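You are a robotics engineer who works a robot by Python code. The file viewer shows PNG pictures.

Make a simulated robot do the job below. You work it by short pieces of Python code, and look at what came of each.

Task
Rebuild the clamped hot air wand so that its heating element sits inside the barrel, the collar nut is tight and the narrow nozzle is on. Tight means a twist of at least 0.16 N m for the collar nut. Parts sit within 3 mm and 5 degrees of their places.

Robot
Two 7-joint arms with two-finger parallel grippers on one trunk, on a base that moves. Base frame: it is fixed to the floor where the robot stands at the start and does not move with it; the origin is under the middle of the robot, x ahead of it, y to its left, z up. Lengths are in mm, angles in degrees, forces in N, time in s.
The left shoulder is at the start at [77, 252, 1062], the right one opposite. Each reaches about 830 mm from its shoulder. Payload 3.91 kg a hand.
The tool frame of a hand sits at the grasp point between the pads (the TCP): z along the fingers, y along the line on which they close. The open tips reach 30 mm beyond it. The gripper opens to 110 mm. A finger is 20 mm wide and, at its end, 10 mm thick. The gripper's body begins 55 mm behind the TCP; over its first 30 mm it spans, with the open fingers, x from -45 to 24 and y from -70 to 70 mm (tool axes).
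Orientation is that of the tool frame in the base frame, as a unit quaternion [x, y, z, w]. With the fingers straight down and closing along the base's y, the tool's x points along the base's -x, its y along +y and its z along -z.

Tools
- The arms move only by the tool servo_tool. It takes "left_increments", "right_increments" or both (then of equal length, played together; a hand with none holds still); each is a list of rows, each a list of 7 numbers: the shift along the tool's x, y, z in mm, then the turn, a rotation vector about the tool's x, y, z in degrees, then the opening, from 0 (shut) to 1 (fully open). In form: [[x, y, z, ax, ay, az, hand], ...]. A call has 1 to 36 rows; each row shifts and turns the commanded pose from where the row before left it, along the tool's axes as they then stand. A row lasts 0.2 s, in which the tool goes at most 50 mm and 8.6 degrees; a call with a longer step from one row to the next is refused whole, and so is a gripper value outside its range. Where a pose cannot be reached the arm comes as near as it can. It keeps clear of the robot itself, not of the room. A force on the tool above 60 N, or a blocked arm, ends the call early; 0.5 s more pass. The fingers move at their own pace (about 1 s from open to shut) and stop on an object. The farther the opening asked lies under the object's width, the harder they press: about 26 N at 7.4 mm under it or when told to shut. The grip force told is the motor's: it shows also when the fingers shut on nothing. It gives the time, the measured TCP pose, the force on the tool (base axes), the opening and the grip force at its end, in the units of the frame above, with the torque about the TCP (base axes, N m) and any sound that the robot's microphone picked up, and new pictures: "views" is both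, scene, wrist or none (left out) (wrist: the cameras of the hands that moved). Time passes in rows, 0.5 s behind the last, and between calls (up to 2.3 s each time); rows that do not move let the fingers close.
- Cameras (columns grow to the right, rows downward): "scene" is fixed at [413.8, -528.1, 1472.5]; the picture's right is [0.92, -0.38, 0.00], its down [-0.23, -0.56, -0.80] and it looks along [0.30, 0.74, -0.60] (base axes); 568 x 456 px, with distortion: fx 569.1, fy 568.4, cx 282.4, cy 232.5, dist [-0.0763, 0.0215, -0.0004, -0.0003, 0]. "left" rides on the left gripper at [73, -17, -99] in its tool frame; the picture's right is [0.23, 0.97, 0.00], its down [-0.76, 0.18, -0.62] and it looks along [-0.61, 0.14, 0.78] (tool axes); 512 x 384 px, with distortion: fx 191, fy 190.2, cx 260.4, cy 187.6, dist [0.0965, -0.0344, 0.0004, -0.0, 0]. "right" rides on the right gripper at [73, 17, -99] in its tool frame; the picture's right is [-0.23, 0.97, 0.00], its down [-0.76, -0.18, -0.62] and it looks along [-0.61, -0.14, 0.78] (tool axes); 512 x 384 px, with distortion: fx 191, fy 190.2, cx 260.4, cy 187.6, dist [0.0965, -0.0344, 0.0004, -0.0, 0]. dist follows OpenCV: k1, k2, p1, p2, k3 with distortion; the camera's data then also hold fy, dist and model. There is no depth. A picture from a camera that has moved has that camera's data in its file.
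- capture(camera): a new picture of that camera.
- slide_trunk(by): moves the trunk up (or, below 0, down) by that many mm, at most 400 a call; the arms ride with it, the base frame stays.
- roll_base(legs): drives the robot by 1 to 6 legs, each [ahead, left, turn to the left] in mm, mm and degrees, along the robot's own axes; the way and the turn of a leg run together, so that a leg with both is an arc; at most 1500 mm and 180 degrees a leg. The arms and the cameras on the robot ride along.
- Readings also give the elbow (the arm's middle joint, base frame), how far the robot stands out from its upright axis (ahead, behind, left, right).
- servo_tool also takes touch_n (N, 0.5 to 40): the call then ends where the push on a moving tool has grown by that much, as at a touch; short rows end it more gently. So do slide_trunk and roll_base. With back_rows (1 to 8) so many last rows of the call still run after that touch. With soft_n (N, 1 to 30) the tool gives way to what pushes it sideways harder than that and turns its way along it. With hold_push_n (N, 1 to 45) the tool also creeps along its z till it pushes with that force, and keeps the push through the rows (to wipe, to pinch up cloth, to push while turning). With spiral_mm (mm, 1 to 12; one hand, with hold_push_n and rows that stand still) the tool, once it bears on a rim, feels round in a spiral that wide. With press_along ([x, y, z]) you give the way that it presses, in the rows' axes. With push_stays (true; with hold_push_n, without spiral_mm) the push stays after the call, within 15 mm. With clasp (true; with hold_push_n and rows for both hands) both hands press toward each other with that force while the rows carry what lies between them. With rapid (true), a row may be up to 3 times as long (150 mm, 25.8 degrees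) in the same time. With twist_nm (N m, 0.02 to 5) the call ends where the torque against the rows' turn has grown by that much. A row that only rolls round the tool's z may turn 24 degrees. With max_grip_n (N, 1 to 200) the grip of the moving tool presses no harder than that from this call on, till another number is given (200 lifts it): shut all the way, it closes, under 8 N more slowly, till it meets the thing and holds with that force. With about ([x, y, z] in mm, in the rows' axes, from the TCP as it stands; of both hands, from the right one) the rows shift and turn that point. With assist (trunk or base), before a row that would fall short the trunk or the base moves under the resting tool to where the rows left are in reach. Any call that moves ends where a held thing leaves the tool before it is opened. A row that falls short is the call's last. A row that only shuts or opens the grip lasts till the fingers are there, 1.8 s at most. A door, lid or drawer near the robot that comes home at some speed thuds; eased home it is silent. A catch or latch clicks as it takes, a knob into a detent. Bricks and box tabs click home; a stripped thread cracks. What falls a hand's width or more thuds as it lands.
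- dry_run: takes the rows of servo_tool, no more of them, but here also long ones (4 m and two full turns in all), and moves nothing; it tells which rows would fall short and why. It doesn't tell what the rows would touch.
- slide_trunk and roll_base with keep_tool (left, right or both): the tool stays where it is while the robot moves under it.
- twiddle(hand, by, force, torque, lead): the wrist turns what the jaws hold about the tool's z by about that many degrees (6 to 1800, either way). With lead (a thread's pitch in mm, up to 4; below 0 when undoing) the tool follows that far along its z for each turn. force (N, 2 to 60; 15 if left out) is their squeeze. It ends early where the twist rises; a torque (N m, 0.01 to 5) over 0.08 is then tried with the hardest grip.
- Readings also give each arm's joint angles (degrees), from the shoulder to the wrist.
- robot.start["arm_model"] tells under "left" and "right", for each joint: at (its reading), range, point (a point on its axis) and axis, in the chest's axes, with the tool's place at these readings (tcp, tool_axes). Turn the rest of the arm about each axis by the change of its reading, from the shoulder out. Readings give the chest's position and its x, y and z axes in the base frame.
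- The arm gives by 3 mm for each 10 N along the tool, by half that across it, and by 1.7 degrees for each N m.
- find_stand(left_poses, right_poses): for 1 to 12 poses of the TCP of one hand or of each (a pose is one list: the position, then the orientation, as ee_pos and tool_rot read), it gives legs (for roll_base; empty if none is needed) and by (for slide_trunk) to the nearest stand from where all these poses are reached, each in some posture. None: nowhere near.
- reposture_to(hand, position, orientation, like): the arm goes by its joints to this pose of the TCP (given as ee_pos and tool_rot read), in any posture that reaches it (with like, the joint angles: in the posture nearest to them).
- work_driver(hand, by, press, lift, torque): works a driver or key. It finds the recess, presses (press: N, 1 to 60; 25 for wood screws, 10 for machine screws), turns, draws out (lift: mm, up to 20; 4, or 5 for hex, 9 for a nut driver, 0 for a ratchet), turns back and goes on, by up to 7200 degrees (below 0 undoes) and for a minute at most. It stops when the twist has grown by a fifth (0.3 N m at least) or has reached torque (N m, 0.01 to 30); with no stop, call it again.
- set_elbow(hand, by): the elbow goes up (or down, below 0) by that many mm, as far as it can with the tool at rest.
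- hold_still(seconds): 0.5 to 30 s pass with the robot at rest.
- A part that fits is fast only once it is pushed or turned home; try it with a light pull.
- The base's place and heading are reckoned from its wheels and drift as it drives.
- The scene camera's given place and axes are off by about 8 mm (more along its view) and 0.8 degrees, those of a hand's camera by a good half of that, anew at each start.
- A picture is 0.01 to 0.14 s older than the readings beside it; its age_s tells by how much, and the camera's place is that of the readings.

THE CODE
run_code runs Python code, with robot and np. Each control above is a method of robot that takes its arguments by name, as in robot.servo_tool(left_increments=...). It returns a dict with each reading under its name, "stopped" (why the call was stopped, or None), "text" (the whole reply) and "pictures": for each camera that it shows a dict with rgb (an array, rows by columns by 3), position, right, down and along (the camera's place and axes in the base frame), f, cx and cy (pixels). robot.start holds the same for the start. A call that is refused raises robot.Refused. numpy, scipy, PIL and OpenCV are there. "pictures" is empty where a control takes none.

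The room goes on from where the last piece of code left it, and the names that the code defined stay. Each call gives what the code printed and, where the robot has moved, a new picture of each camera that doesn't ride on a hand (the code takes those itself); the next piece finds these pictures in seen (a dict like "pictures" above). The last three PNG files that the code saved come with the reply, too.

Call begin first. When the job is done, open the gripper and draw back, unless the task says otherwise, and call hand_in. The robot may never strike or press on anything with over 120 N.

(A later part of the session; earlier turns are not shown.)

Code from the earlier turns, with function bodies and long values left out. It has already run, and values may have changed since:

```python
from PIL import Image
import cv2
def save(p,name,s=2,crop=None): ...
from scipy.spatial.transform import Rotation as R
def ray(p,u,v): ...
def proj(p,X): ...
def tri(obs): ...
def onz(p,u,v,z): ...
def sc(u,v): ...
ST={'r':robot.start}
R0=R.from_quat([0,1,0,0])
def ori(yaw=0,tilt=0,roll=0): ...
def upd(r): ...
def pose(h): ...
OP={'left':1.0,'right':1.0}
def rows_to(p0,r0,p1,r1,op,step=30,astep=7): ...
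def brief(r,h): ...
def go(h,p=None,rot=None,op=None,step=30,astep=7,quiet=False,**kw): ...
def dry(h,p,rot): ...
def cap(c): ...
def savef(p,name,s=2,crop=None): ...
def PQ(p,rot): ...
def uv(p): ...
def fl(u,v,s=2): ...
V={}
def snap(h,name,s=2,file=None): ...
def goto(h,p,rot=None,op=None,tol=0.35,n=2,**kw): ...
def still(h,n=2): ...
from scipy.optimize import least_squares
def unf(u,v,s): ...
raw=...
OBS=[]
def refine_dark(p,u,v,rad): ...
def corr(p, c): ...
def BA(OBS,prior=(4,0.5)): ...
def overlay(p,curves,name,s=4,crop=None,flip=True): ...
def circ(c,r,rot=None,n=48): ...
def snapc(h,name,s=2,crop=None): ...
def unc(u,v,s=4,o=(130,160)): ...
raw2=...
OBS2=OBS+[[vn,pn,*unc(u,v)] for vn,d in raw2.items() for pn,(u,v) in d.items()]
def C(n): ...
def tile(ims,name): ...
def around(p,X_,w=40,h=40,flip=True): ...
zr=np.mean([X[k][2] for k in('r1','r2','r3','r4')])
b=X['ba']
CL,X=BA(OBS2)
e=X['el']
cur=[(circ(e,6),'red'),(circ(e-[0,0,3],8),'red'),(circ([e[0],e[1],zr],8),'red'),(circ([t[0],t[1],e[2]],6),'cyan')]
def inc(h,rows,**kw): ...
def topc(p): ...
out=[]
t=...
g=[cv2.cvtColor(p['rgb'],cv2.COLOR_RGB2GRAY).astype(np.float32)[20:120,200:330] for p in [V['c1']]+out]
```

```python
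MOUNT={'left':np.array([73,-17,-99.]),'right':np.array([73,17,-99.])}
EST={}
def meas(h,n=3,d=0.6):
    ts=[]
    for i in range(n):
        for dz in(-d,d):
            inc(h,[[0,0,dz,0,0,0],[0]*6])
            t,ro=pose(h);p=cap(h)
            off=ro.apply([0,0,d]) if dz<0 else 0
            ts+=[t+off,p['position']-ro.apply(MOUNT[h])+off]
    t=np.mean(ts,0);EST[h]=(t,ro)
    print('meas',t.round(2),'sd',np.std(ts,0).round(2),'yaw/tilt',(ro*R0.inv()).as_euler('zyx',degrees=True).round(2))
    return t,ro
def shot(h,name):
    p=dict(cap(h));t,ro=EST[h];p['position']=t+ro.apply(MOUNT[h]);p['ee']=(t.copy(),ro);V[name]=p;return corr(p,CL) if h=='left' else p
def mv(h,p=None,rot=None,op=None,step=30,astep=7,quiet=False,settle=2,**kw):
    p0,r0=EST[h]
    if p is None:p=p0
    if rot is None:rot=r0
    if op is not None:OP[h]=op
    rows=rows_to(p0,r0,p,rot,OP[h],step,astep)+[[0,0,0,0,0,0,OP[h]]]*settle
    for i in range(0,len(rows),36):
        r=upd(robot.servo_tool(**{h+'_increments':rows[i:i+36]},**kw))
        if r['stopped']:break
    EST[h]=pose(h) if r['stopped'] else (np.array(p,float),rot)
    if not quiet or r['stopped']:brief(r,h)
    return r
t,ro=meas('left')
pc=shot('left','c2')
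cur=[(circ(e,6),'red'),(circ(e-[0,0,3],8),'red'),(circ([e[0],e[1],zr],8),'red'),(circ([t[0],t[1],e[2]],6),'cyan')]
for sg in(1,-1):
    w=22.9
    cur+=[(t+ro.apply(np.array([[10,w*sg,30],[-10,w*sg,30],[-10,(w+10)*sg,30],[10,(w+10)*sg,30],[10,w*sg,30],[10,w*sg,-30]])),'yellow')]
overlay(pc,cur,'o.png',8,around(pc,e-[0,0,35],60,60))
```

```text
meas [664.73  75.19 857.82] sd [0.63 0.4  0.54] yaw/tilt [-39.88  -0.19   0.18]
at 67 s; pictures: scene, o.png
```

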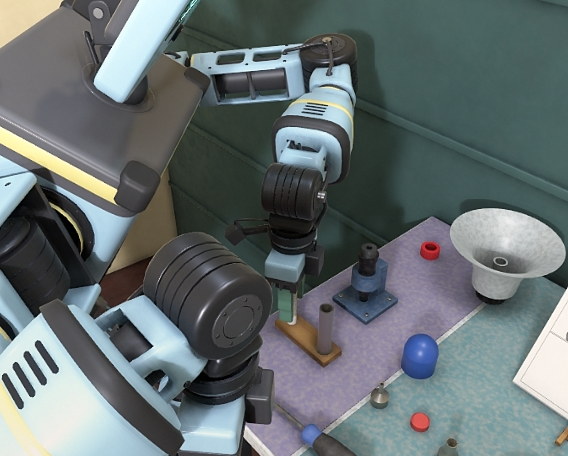

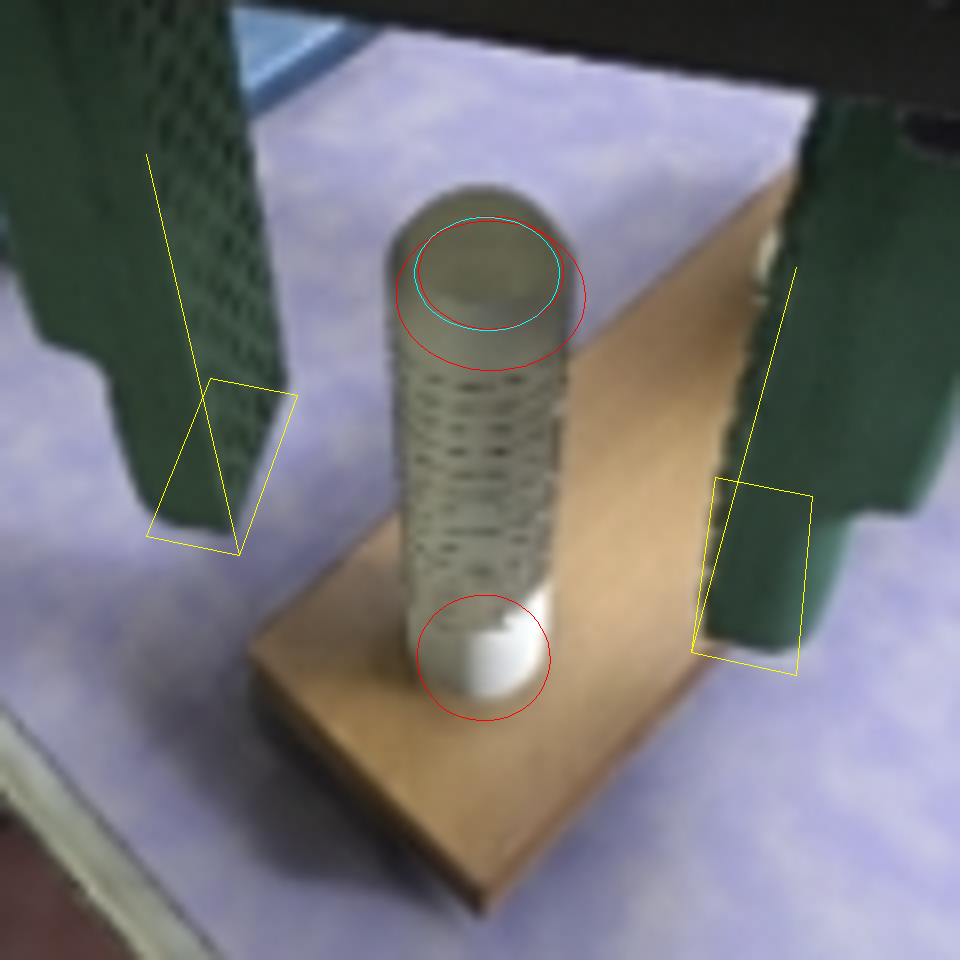

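```python
c0=np.array([664.7,74.9,858.])
for nm,yaw in(('c3',-130),('c4',-220)):
    mv('left',c0,ori(yaw));meas('left');shot('left',nm)
cur=[(circ(e,6),'red'),(circ(e-[0,0,3],8),'red'),(circ([e[0],e[1],zr],8),'red')]+[([X[k]],'yellow') for k in('r1','r2','r3','r4')]
for n in('c2','c3','c4'):
    overlay(C(n),cur,n+'.png',8,(195,175,315,295))
```

```text
left pos [664.5, 74.1, 860.5] rot [0.907, 0.421, -0.002, 0.0] F [-0.1, 0.7, -0.1] T [0.01, -0.03, 0.01] open 45.8 grip 0.0 stopped: None
meas [664.06  74.95 858.14] sd [1.05 0.82 0.79] yaw/tilt [-1.301e+02  2.100e-01 -1.000e-01]
left pos [664.4, 75.6, 857.4] rot [0.939, -0.343, -0.001, -0.001] F [0.2, -0.2, 0.1] T [-0.01, -0.01, 0.0] open 45.8 grip 0.1 stopped: None
meas [664.58  75.24 857.59] sd [0.91 0.48 0.52] yaw/tilt [1.4001e+02 7.0000e-02 1.5000e-01]
at 80 s; pictures: scene, c2.png, c3.png, c4.png
```

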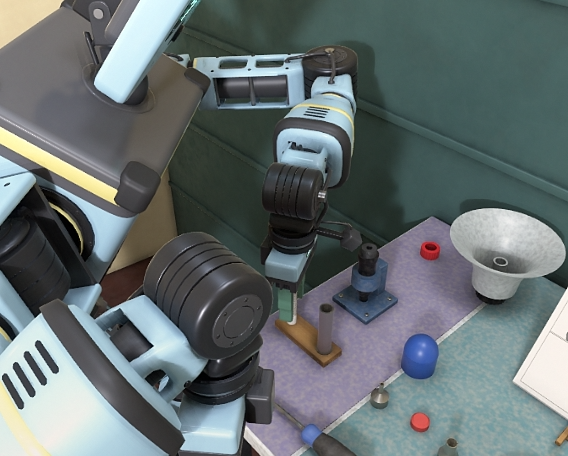

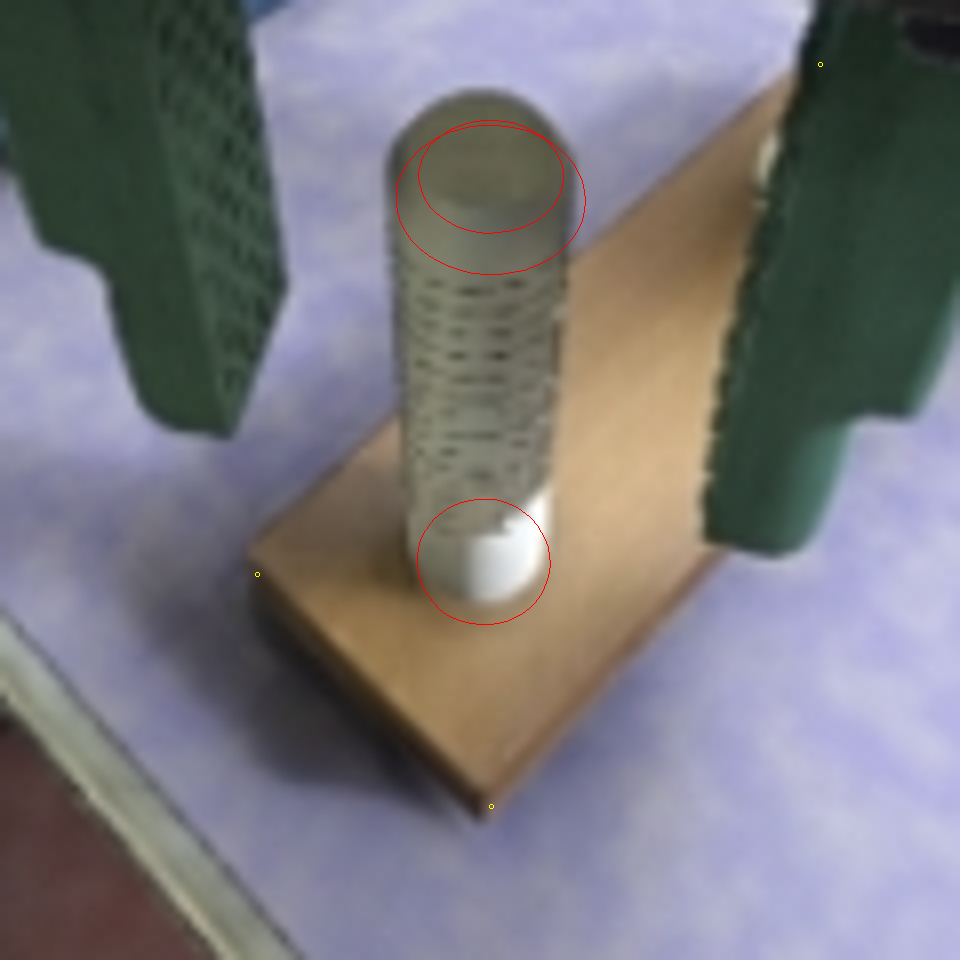

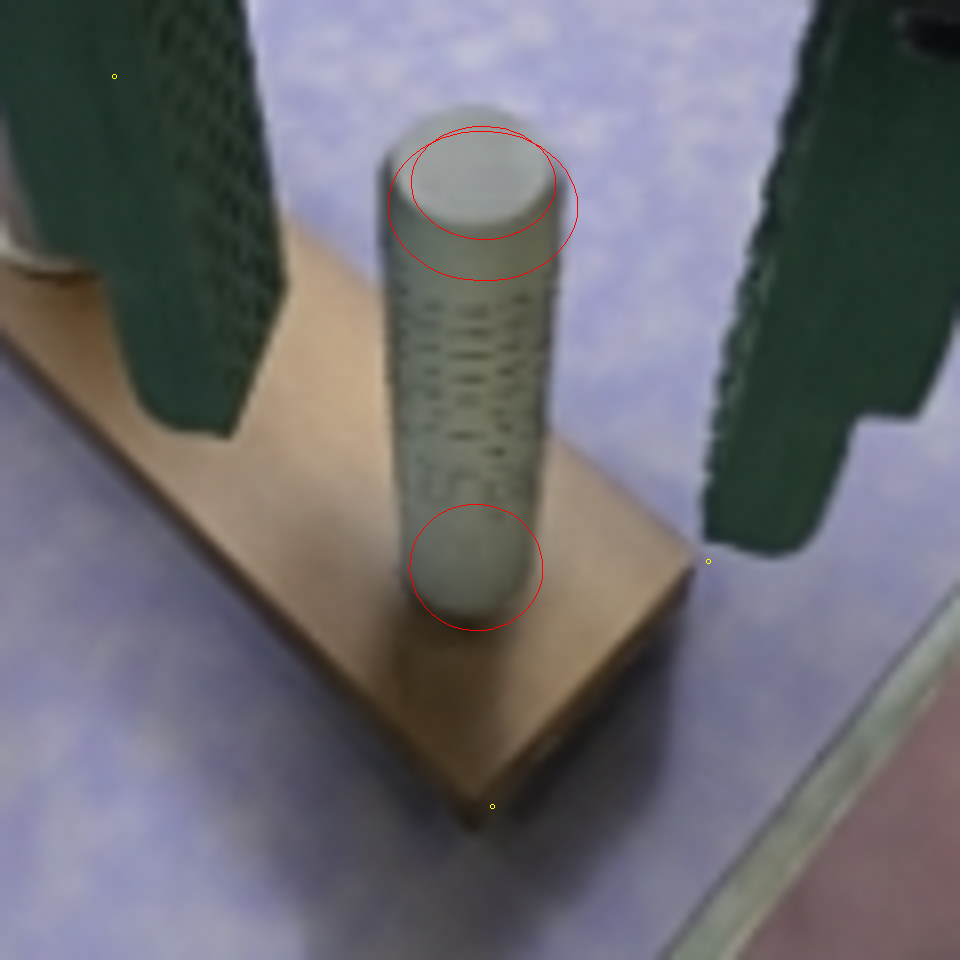

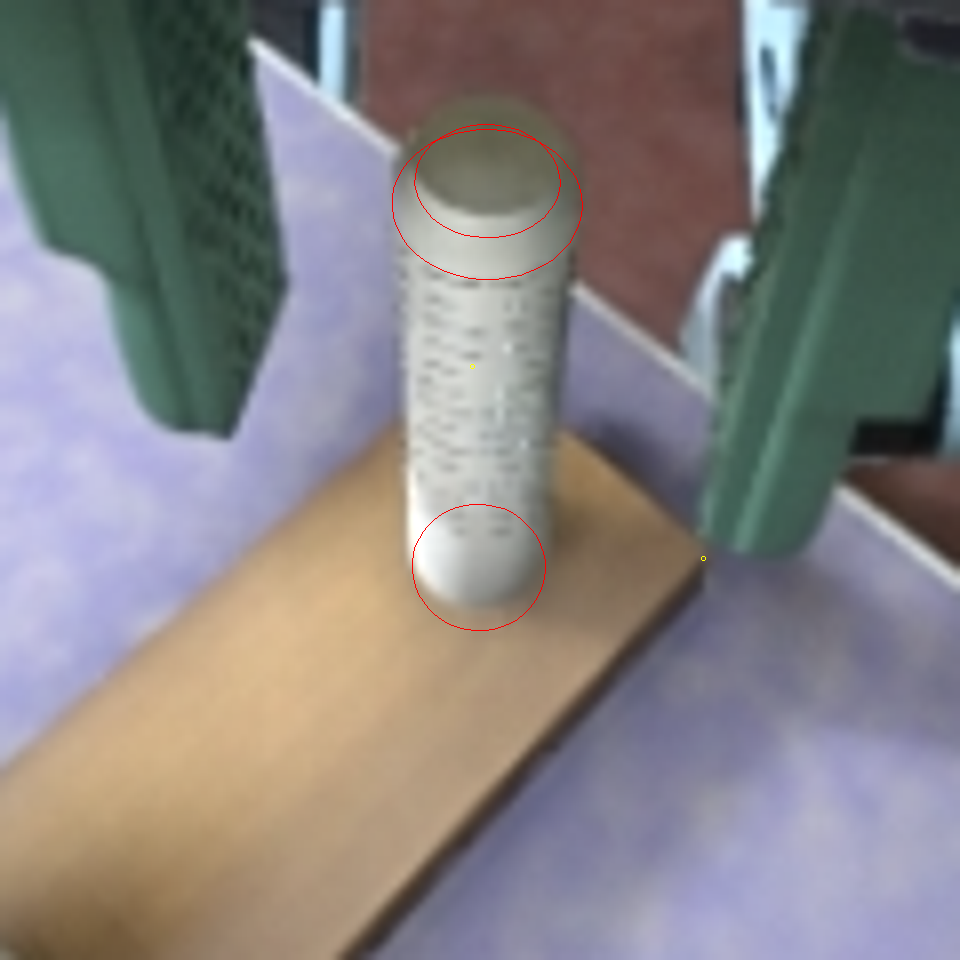

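```python
raw3={'c2':dict(el=(483,149),r2=(249,552),r3=(487,794)),'c3':dict(el=(473,166),r3=(697,551),r2=(474,797)),'c4':dict(el=(487,157),r2=(704,543))}
OBS3=OBS2+[[vn,pn,*unc(u,v,8,(195,175))] for vn,d in raw3.items() for pn,(u,v) in d.items()]
for vn in list(raw)+list(raw2):
    p=V[vn];t,ro=p['ee'];p['position']=(np.array(p['position'])+t+ro.apply(MOUNT['left']))/2
def BA2(OBS):
    names=sorted({o[1] for o in OBS});vs=sorted({o[0] for o in OBS})
    sd=np.array([0.55 if v[0] in 'ab' else 0.25 for v in vs])
    X0=[tri([(C(o[0]),o[2],o[3]) for o in OBS if o[1]==n])[0] for n in names]
    k=6+3*len(names)
    def f(x):
        c=x[:6];X=dict(zip(names,x[6:k].reshape(-1,3)));D=dict(zip(vs,x[k:].reshape(-1,3)))
        cams={v:corr(V[v],c) for v in vs}
        res=[(proj(cams[o[0]],X[o[1]]-D[o[0]])[0]-o[2:4])/0.4 for o in OBS]
        return np.r_[np.concatenate(res),c[:3]/np.array([4,4,7]),c[3:]/0.5,(x[k:].reshape(-1,3)/sd[:,None]).ravel()]
    s=least_squares(f,np.r_[CL,np.concatenate(X0),np.zeros(3*len(vs))],loss='soft_l1')
    sg=np.sqrt(np.diag(np.linalg.inv(s.jac.T@s.jac)))
    print('cal',s.x[:6].round(2),'sd',sg[:6].round(2))
    X=dict(zip(names,s.x[6:k].reshape(-1,3)))
    for i,n in enumerate(names):print(n,X[n].round(1),sg[6+3*i:9+3*i].round(2))
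    rr=s.fun[:2*len(OBS)].reshape(-1,2)*0.4
    print('rms',np.sqrt((rr**2).mean()).round(2),[(o[0],o[1],r.round(1).tolist()) for o,r in zip(OBS,rr) if np.abs(r).max()>0.6])
    return s.x[:6],X
CL,X=BA2(OBS3)
```

```text
cal [  2.25   1.73 -10.55  -0.43   0.33   0.09] sd [0.36 0.99 0.92 0.14 0.11 0.11]
ba [689.6   3.2 881.2] [0.4  0.43 1.29]
el [665.3  75.  868.3] [0.29 0.24 1.34]
hole [800.1  81.1 903.5] [0.3  0.3  1.22]
noz [ 726.2 -108.5  820.9] [0.64 0.91 1.47]
r1 [714.3  -8.8 793. ] [0.5  1.17 2.3 ]
r2 [676.7  99.7 793.8] [0.35 0.29 1.57]
r3 [640.1  86.7 792.6] [0.35 0.36 1.64]
r4 [677.  -20.3 795.3] [0.79 1.02 2.47]
sA [768.  101.8 793.7] [0.34 0.31 1.18]
sB [787.2  45.4 793.6] [0.39 0.4  1.32]
sC [822.6 120.6 793.8] [0.39 0.33 1.21]
sD [842.4  63.9 793.8] [0.79 0.53 3.39]
rms 0.25 [('a2', 'hole', [0.6, 0.1]), ('a8', 'sB', [0.6, 0.2]), ('b2', 'el', [0.7, -0.3]), ('b3', 'r2', [0.3, 1.0]), ('c3', 'r2', [-0.7, 0.1])]
at 80 s; pictures: none, as the robot has not moved
```

```python
def force(h,sec=1.0):
    r=upd(robot.hold_still(seconds=sec));F=np.array(r[h+'_contact_force']);T=np.array(r[h+'_wrist_torque'])
    print('F',F,'T',T,'open',r[h+'_opening'],'grip',r[h+'_gripper_force']);return F,T
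def sound(r):
    for l in r['text'].split('\n'):
        if any(k in l.lower() for k in('sound','heard','click','stopped','crack','thud','went','rolled','twist','sank','felt','slid')):print('   >>',l)
mv('left',[665.1,75.0,858],ori(-40));meas('left',2)
force('left')
mv('left',op=0.22,settle=3)
r=mv('left',op=0.0,max_grip_n=15,settle=5);sound(r)
force('left')
pc=shot('left','c5');overlay(pc,[],'c5.png',8,(195,175,315,295))
```

```text
left pos [665.6, 73.7, 858.6] rot [0.343, 0.939, 0.0, 0.001] F [0.7, -0.1, 0.6] T [0.0, -0.01, -0.01] open 45.8 grip 0.0 stopped: None
meas [664.21  75.31 857.56] sd [1.43 0.69 0.32] yaw/tilt [-40.24  -0.18  -0.19]
F [-0.3  0.  -0.1] T [-0.02  0.01  0.01] open 45.8 grip 0.0
left pos [665.1, 76.1, 857.4] rot [0.344, 0.939, -0.001, 0.002] F [0.4, 0.7, -0.1] T [-0.03, 0.01, -0.01] open 23.8 grip 0.0 stopped: None
left pos [665.1, 76.1, 857.4] rot [0.344, 0.939, -0.001, 0.002] F [0.0, -0.6, 0.4] T [-0.01, 0.0, 0.01] open 14.9 grip 15.6 stopped: None
F [0.  0.6 0.1] T [ 0.02 -0.03  0.01] open 14.9 grip 15.6
at 94 s; pictures: scene, c5.png
```

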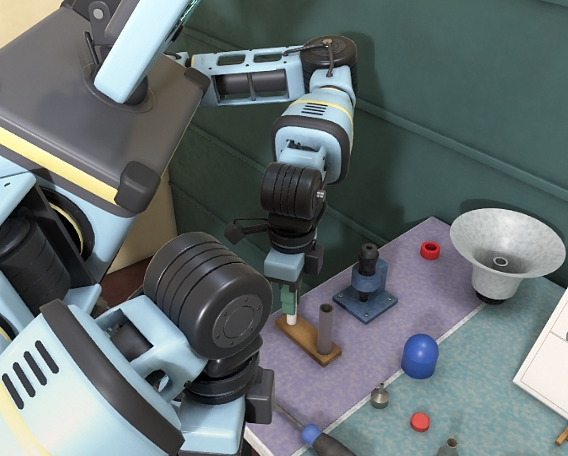

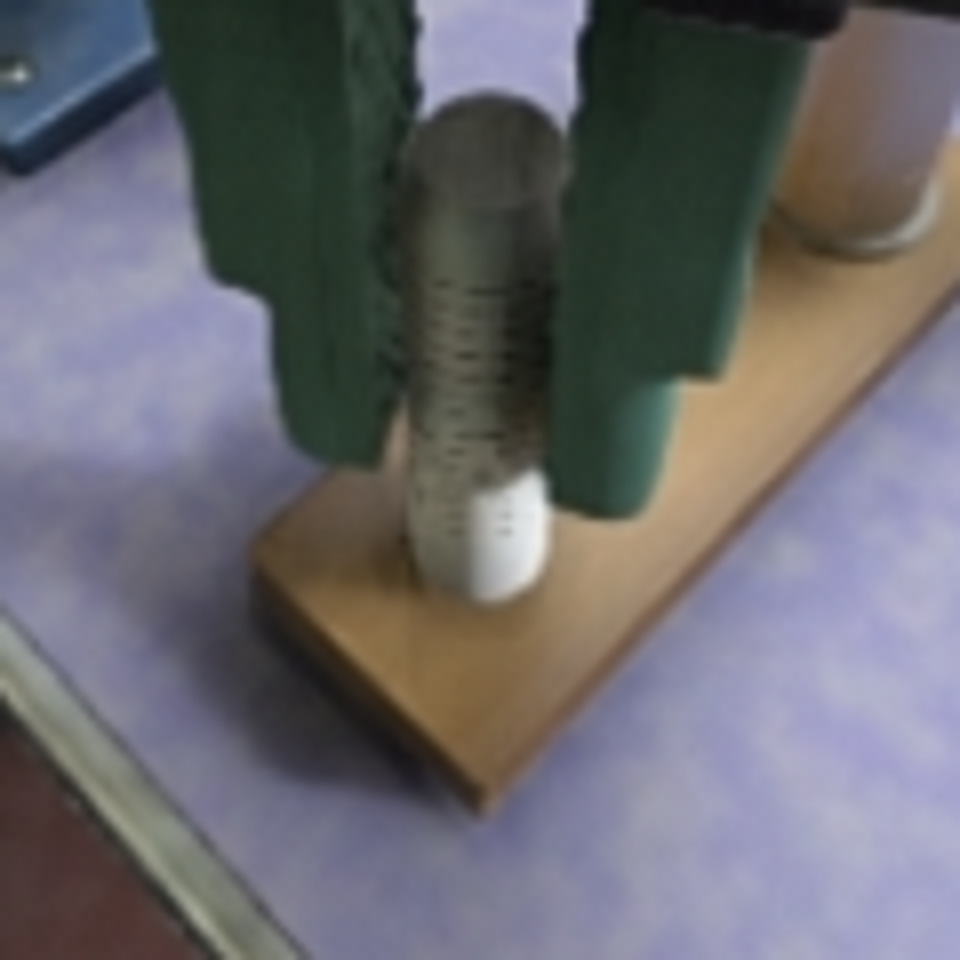

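```python
tg=EST['left'][0].copy();print(tg)
r=mv('left',tg+[0,0,8],step=2,touch_n=8);sound(r);force('left')
if not r['stopped']:
    r=mv('left',tg+[0,0,45],step=5,touch_n=8);sound(r);force('left')
pc=shot('left','c6');overlay(pc,[],'c6.png',8,(195,175,315,295))
s=cap('scene');save(s,'s.png',8,(255,255,375,375))
```

```text
[664.20545806  75.31029644 857.55842718]
left pos [665.7, 76.6, 865.9] rot [0.344, 0.939, -0.001, 0.002] F [0.5, 0.4, -1.0] T [0.0, 0.01, -0.03] open 14.9 grip 14.9 stopped: None
F [ 0.3  0.5 -0.8] T [0.03 0.02 0.  ] open 14.9 grip 15.5
left pos [666.2, 76.4, 904.0] rot [0.344, 0.939, -0.001, 0.002] F [-0.1, -0.7, 0.6] T [0.02, -0.01, 0.0] open 14.9 grip 15.0 stopped: None
F [-0.7  0.5  0. ] T [-0.01 -0.02  0.02] open 14.9 grip 14.5
at 99 s; pictures: scene, c6.png, s.png
```

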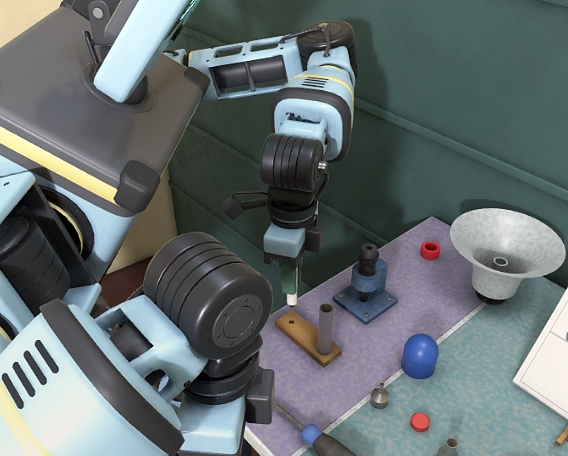

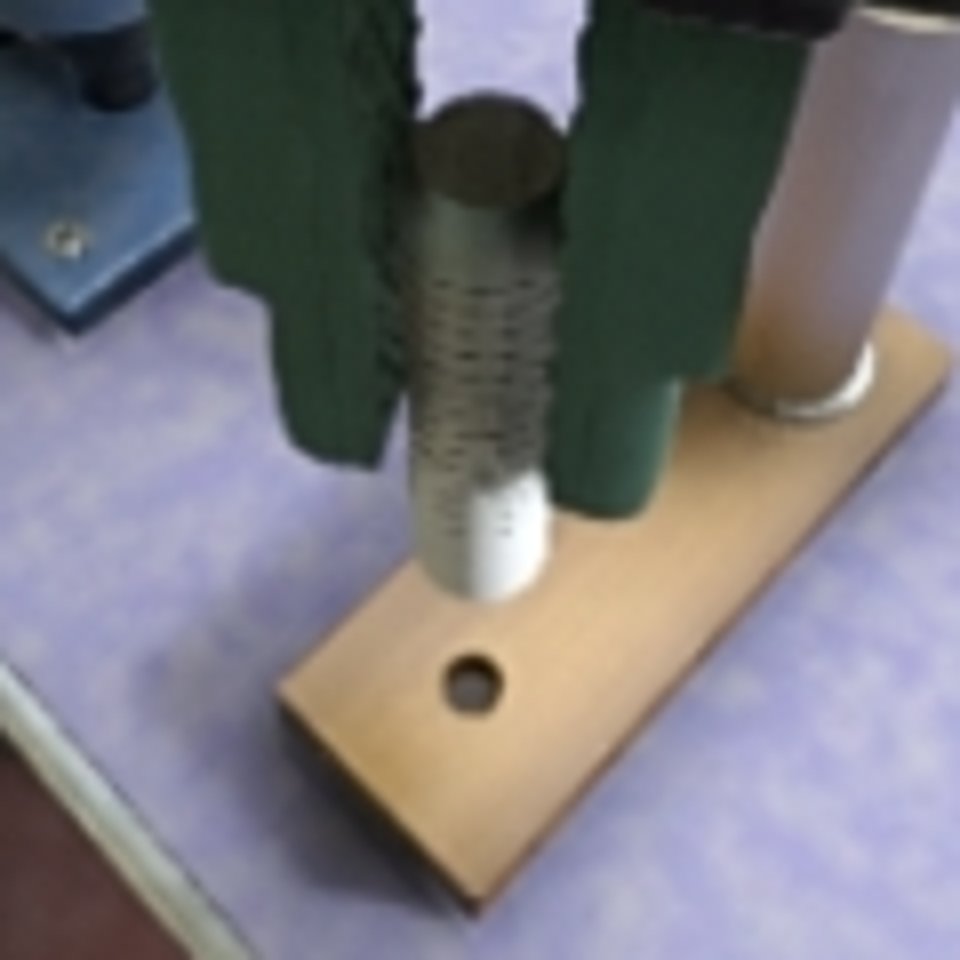

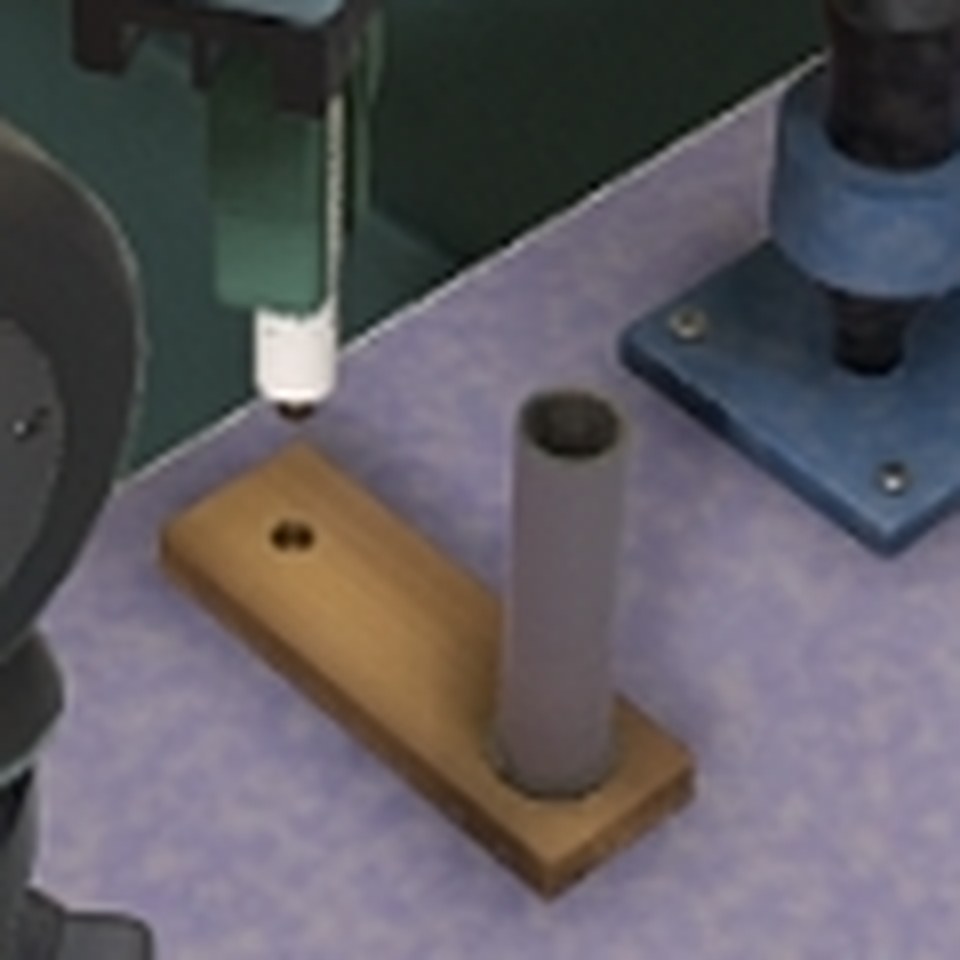

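```python
t,ro=meas('left',3);pc=shot('left','c6')
q=refine_dark(pc,*unc(472,685,8,(195,175)),6);print(q,onz(pc,q[0],q[1],793.6));qref=q;tref=t.copy()
H=X['hole'].copy()
mv('left',[t[0],t[1],1013],ori(-40))
mv('left',[H[0],H[1],1013],ori(-40))
t,ro=meas('left',4);pc=shot('left','d1')
u,v=proj(pc,H)[0];q=refine_dark(pc,u,v,6);print(q,onz(pc,q[0],q[1],903.7))
overlay(pc,[(circ(H,4),'red'),(circ(H,13),'red')],'d1.png',8,(195,175,315,295))
```

```text
meas [664.66  74.75 902.91] sd [0.3  0.74 0.51] yaw/tilt [-40.13  -0.18  -0.19]
(np.float64(257.3986472945892), np.float64(122.26908817635271), np.float64(3.522656947418555)) [664.8  74.8 793.6]
left pos [665.5, 76.0, 1012.3] rot [0.343, 0.939, -0.001, 0.002] F [-0.4, 0.1, 0.5] T [-0.03, 0.03, 0.01] open 14.9 grip 15.4 stopped: None
left pos [798.3, 80.5, 1014.5] rot [0.343, 0.939, -0.001, 0.002] F [-0.4, 0.7, 0.1] T [-0.01, 0.01, -0.02] open 14.9 grip 15.2 stopped: None
meas [ 799.01   81.29 1013.  ] sd [1.17 0.43 0.66] yaw/tilt [-40.13  -0.18  -0.19]
(np.float64(257.34665017467506), np.float64(122.63283843596476), np.float64(3.9625282149670302)) [799.4  81.3 903.7]
at 109 s; pictures: scene, d1.png
```

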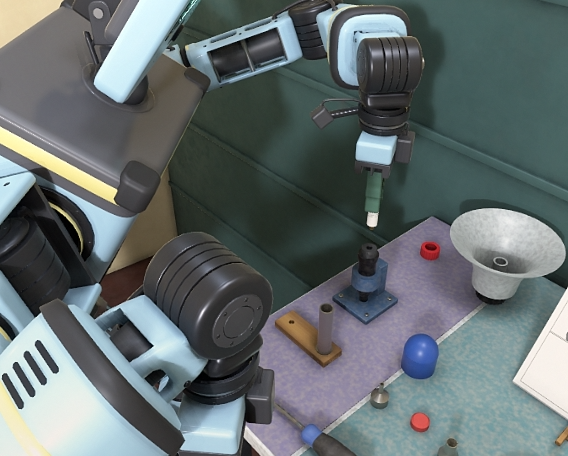

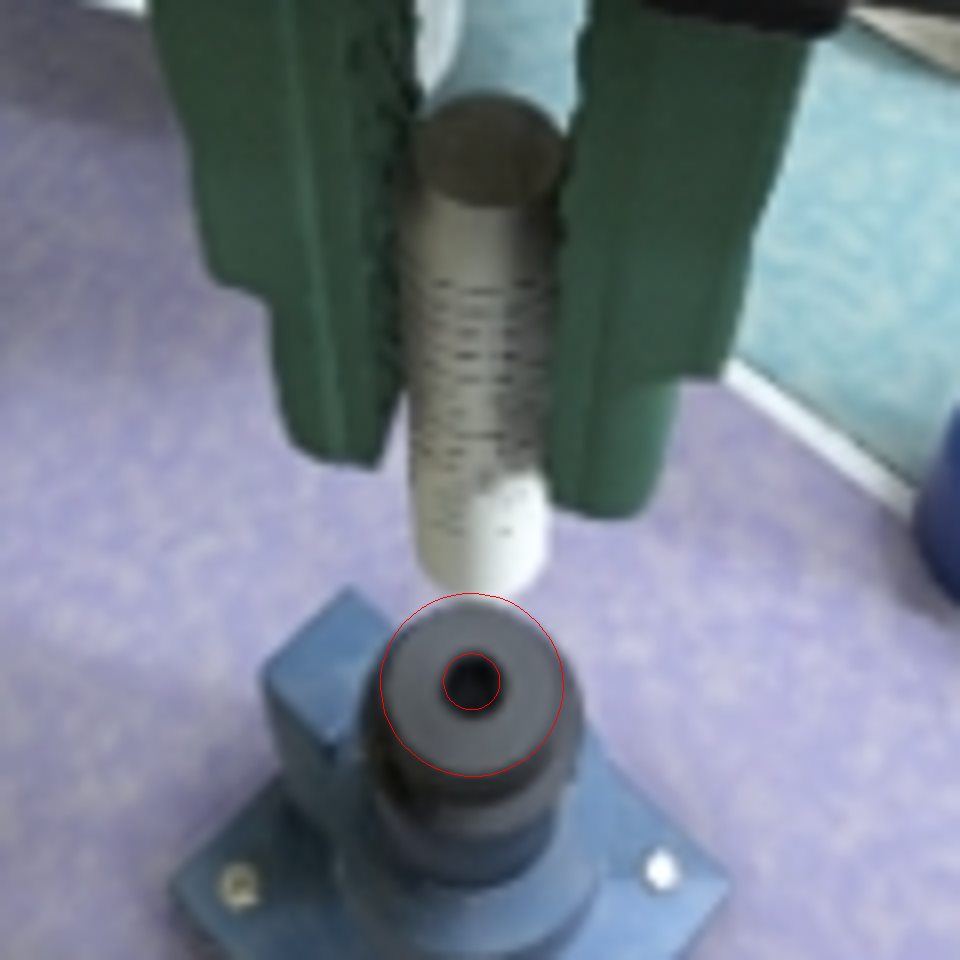

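```python
W=np.array([799.3,81.25])
r=mv('left',[*W,983],ori(-40)*R.identity() if False else None,step=8,touch_n=4);sound(r)
s=cap('scene');save(s,'s.png',10,(335,200,415,280))
if not r['stopped']:
    r=mv('left',[*W,966],step=1,touch_n=4);sound(r);force('left')
s=cap('scene');save(s,'s2.png',10,(335,200,415,280))
pc=shot('left','d2');overlay(pc,[],'d2.png',8,(195,175,315,295))
```

```text
left pos [799.4, 81.3, 982.7] rot [0.343, 0.939, -0.001, 0.002] F [0.4, -0.5, 1.0] T [0.02, -0.01, 0.0] open 14.9 grip 15.3 stopped: None
left pos [800.8, 82.4, 966.9] rot [0.343, 0.939, 0.0, 0.001] F [0.2, 1.7, -1.8] T [0.07, 0.01, 0.01] open 14.9 grip 15.2 stopped: stopped in row 18 (left hand): the force on the tool changed by as much as was asked; the commanded pose now lies on the row's line, as far along as the tool got
   >> heard: snap
   >> stopped in row 18 (left hand): the force on the tool changed by as much as was asked; the commanded pose now lies on the row's line, as far along as the tool got
F [-0.2  1.9 -2.2] T [ 0.02  0.02 -0.02] open 14.9 grip 15.6
at 116 s; pictures: scene, s.png, s2.png, d2.png
```

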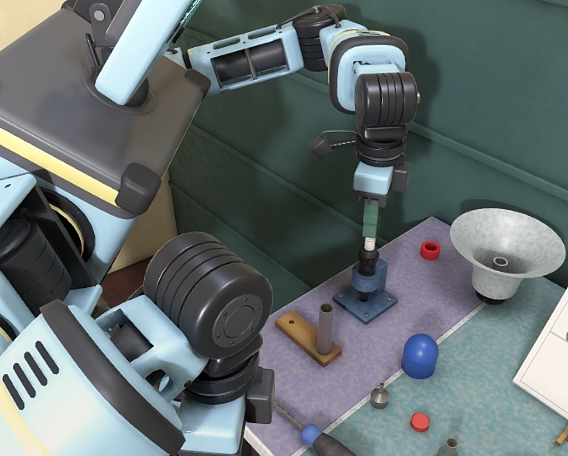

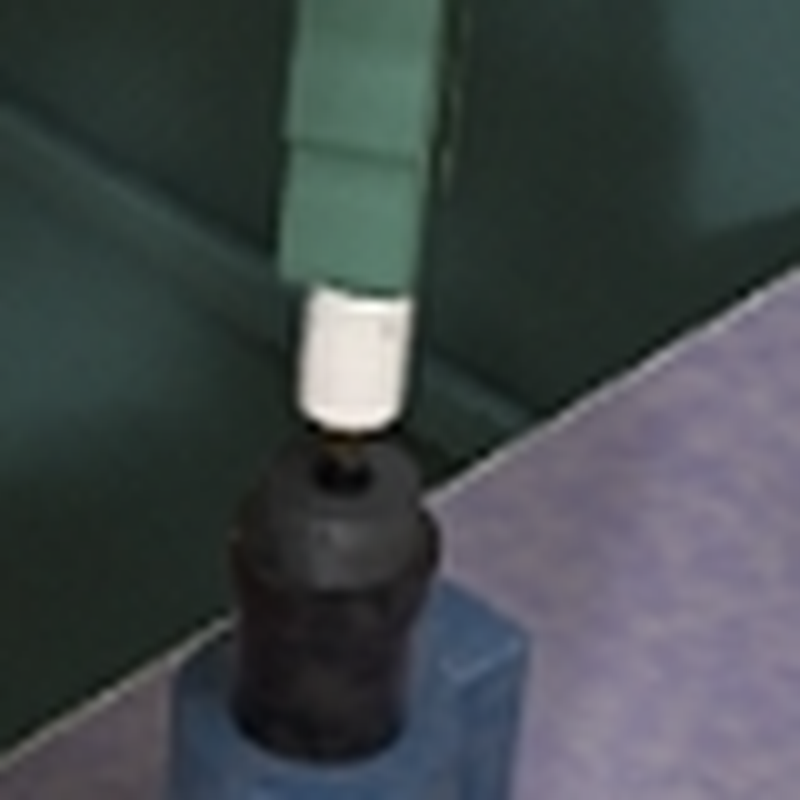

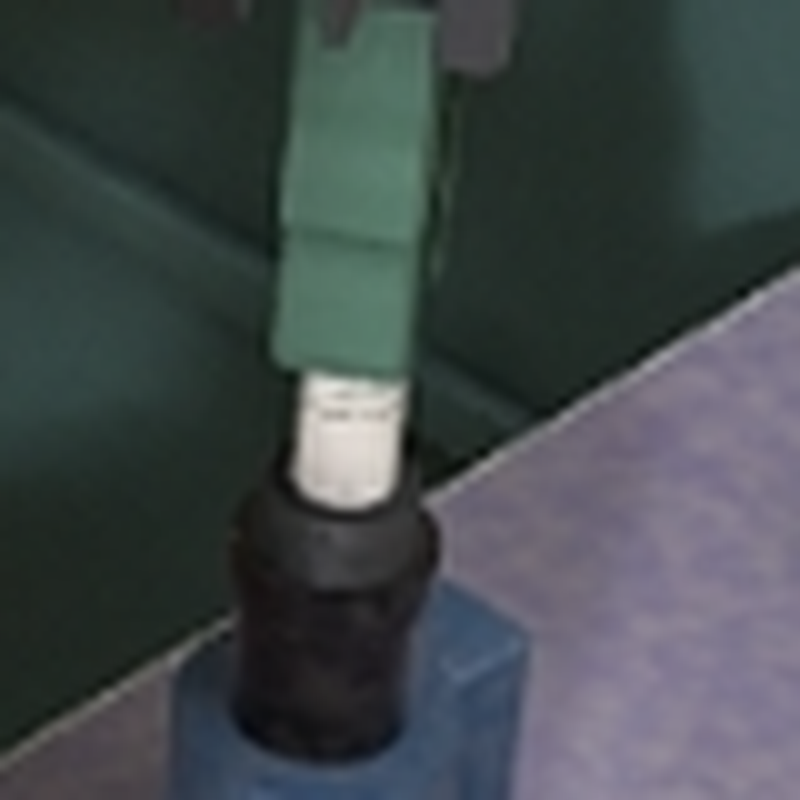

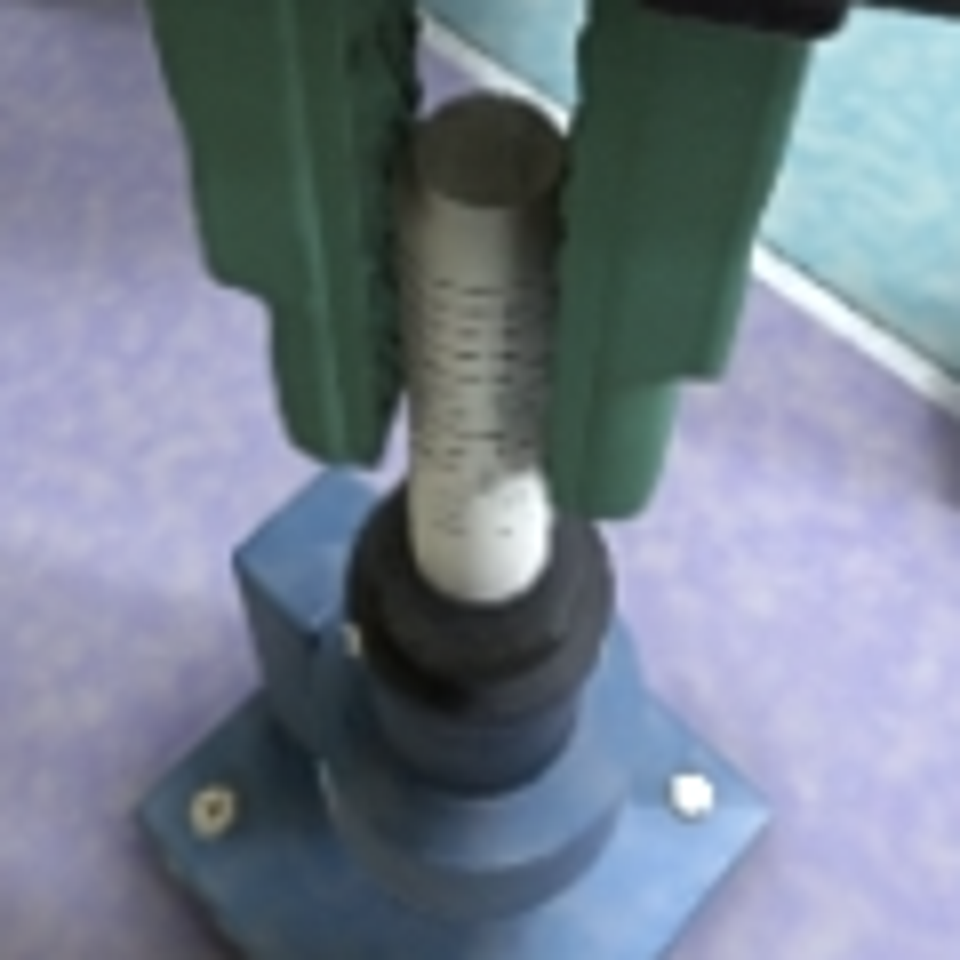

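```python
for i in range(3):
    r=inc('left',[[0,0,0.8,0,0,0],[0]*6,[0]*6,[0]*6]);sound(r);print(r['left_ee_pos'],r['left_contact_force'],r['chest position'])
    if r['left_contact_force'][2]>5:break
n=i+1
for j in range(6):
    r=inc('left',[[0,0,-0.6,0,0,0],[0]*6,[0]*6,[0]*6]);sound(r);print(r['left_ee_pos'],r['left_contact_force'])
    if r['left_contact_force'][2]<-2.8:break
```

```text
[800.8, 82.4, 966.9] [-1.3, 5.0, -2.1] [408.0, 250.3, 1070.8]
[800.8, 82.4, 966.9] [0.4, 3.7, -1.2] [408.1, 250.3, 1070.8]
[800.7, 82.4, 966.9] [0.3, 3.6, 0.5] [408.0, 250.3, 1070.8]
[800.7, 82.4, 966.9] [1.4, 2.5, 1.4]
[800.7, 82.4, 966.9] [0.5, 3.0, 1.5]
[800.7, 82.4, 966.9] [0.9, 2.8, 0.3]
[800.8, 82.4, 966.9] [0.2, 3.5, -0.2]
[800.8, 82.4, 966.9] [0.2, 3.2, -3.1]
at 123 s; pictures: scene
```

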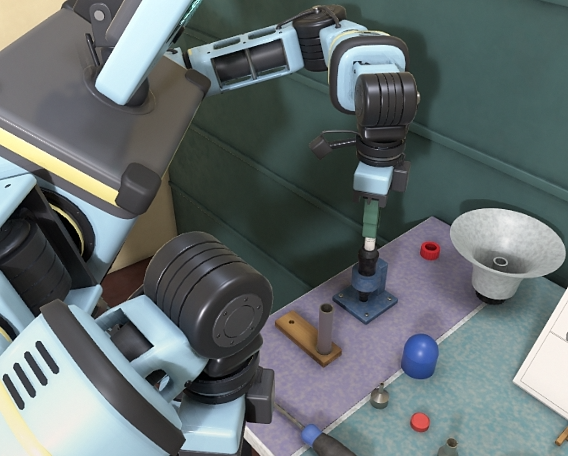

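```python
for i in range(8):
    r=inc('left',[[0,0,1.0,0,0,0],[0]*6,[0]*6,[0]*6]);sound(r);print(r['left_ee_pos'],r['left_contact_force'])
    if r['left_contact_force'][2]>7:break
r=inc('left',[[0,0,-2.5,0,0,0],[0]*6,[0]*6,[0]*6]);print(r['left_ee_pos'],r['left_contact_force'])
OP['left']=0.42
r=inc('left',[[0]*6]*5);sound(r)
t,ro=meas('left',3);pc=shot('left','d3')
et=np.array([W[0],W[1],903.5+75.5])
overlay(pc,[(circ(et,6.5),'red'),(circ([*W,903.5],8),'red'),(circ([*W,903.5],13),'red')],'d3.png',8,(195,175,315,295))
```

```text
[800.8, 82.4, 966.9] [0.4, 2.8, -1.2]
[800.8, 82.4, 966.9] [0.9, 3.1, -0.6]
[800.7, 82.4, 966.9] [2.1, 6.0, 4.2]
[800.8, 82.4, 966.9] [-1.1, 5.0, 5.1]
[800.8, 82.4, 966.9] [-0.6, 4.4, 8.2]
[800.7, 82.5, 966.9] [0.6, 0.5, 2.7]
meas [800.17  81.73 964.82] sd [0.93 0.4  0.81] yaw/tilt [-40.24  -0.22  -0.08]
at 133 s; pictures: scene, d3.png
```

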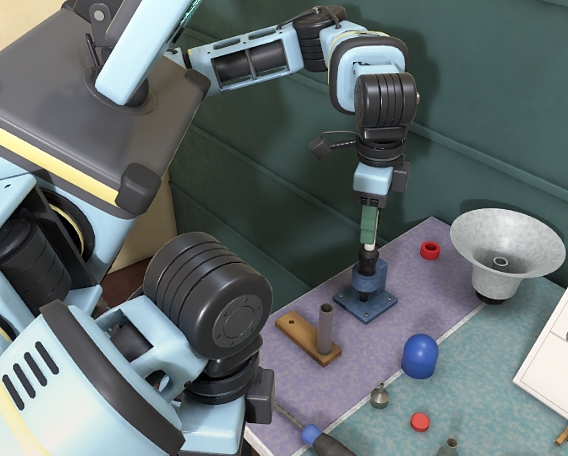

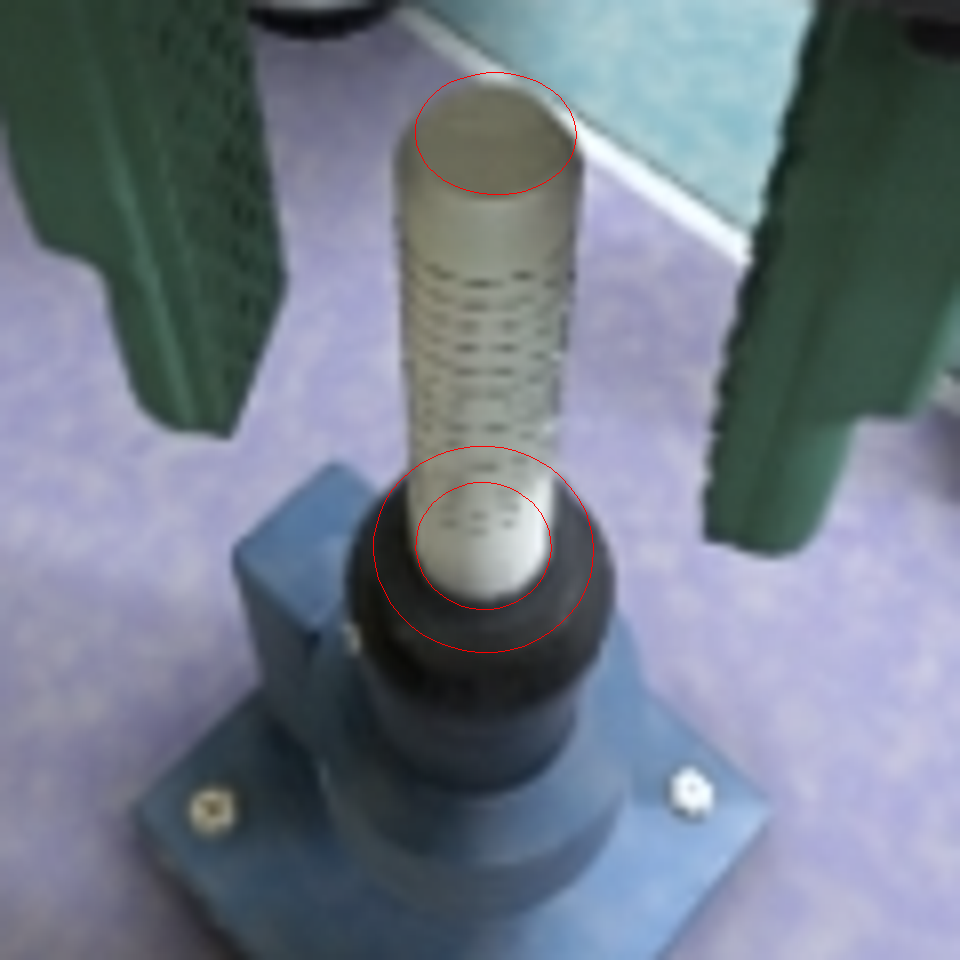

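```python
mv('left',[799.8,81.4,968],ori(-130));meas('left',3);shot('left','d4')
mv('left',[799.8,81.4,1030],ori(-130))
b=X['ba']
mv('left',[b[0],b[1],1030],ori(-130),op=0.5)
mv('left',[b[0],b[1],925],ori(-130));meas('left',1)
mv('left',[b[0],b[1],871],ori(-130),step=10,touch_n=5);meas('left',3);shot('left','e1')
mv('left',[b[0],b[1],871],ori(-40));meas('left',3);shot('left','e2')
overlay(C('d4'),[(circ(et,6.5),'red'),(circ([*W,903.5],8),'red'),(circ([*W,903.5],13),'red')],'d4.png',8,(195,175,315,295))
cur=[(circ(b,11),'red'),(circ(b,8.5),'red'),(circ([b[0],b[1],793.6],13.3),'red')]
for n in('e1','e2'):overlay(C(n),cur,n+'.png',8,(195,175,315,295))
print(ST['r']['left_joint angles'])
```

```text
left pos [801.8, 80.7, 967.4] rot [0.906, 0.424, 0.0, -0.002] F [0.3, -0.2, -0.1] T [0.0, -0.01, 0.01] open 45.9 grip 0.0 stopped: None
meas [800.18  81.7  967.82] sd [0.62 0.52 0.59] yaw/tilt [-1.2969e+02  1.5000e-01  6.0000e-02]
left pos [798.4, 79.9, 1030.9] rot [0.907, 0.421, -0.002, -0.001] F [0.0, -0.3, -0.8] T [-0.02, 0.02, 0.0] open 45.9 grip 0.0 stopped: None
left pos [691.6, 1.7, 1029.5] rot [0.907, 0.421, 0.002, 0.002] F [-0.5, 1.0, 0.2] T [0.0, -0.02, 0.0] open 55.1 grip 0.0 stopped: None
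left pos [688.4, 2.4, 924.8] rot [0.907, 0.421, 0.002, 0.002] F [-0.6, 0.4, -0.6] T [-0.01, 0.0, -0.02] open 55.1 grip 0.2 stopped: None
meas [688.6    2.86 924.1 ] sd [0.25 0.56 0.42] yaw/tilt [-1.302e+02 -3.000e-01 -1.100e-01]
left pos [691.1, 1.7, 872.0] rot [0.907, 0.421, 0.0, -0.001] F [-0.4, -0.2, -0.5] T [-0.03, -0.01, 0.02] open 55.1 grip 0.0 stopped: None
meas [690.37   2.57 870.7 ] sd [0.52 0.8  1.14] yaw/tilt [-1.302e+02  5.000e-02  1.000e-01]
left pos [689.5, 5.1, 871.7] rot [0.338, 0.941, 0.0, -0.001] F [0.0, 0.4, -0.1] T [0.0, 0.03, -0.01] open 55.1 grip 0.0 stopped: None
meas [688.57   4.25 872.02] sd [0.97 0.65 1.1 ] yaw/tilt [-39.62   0.11   0.04]
[127.0, -0.7, -94.8, 92.7, 94.6, -84.8, 80.4]
at 157 s; pictures: scene, d4.png, e1.png, e2.png
```

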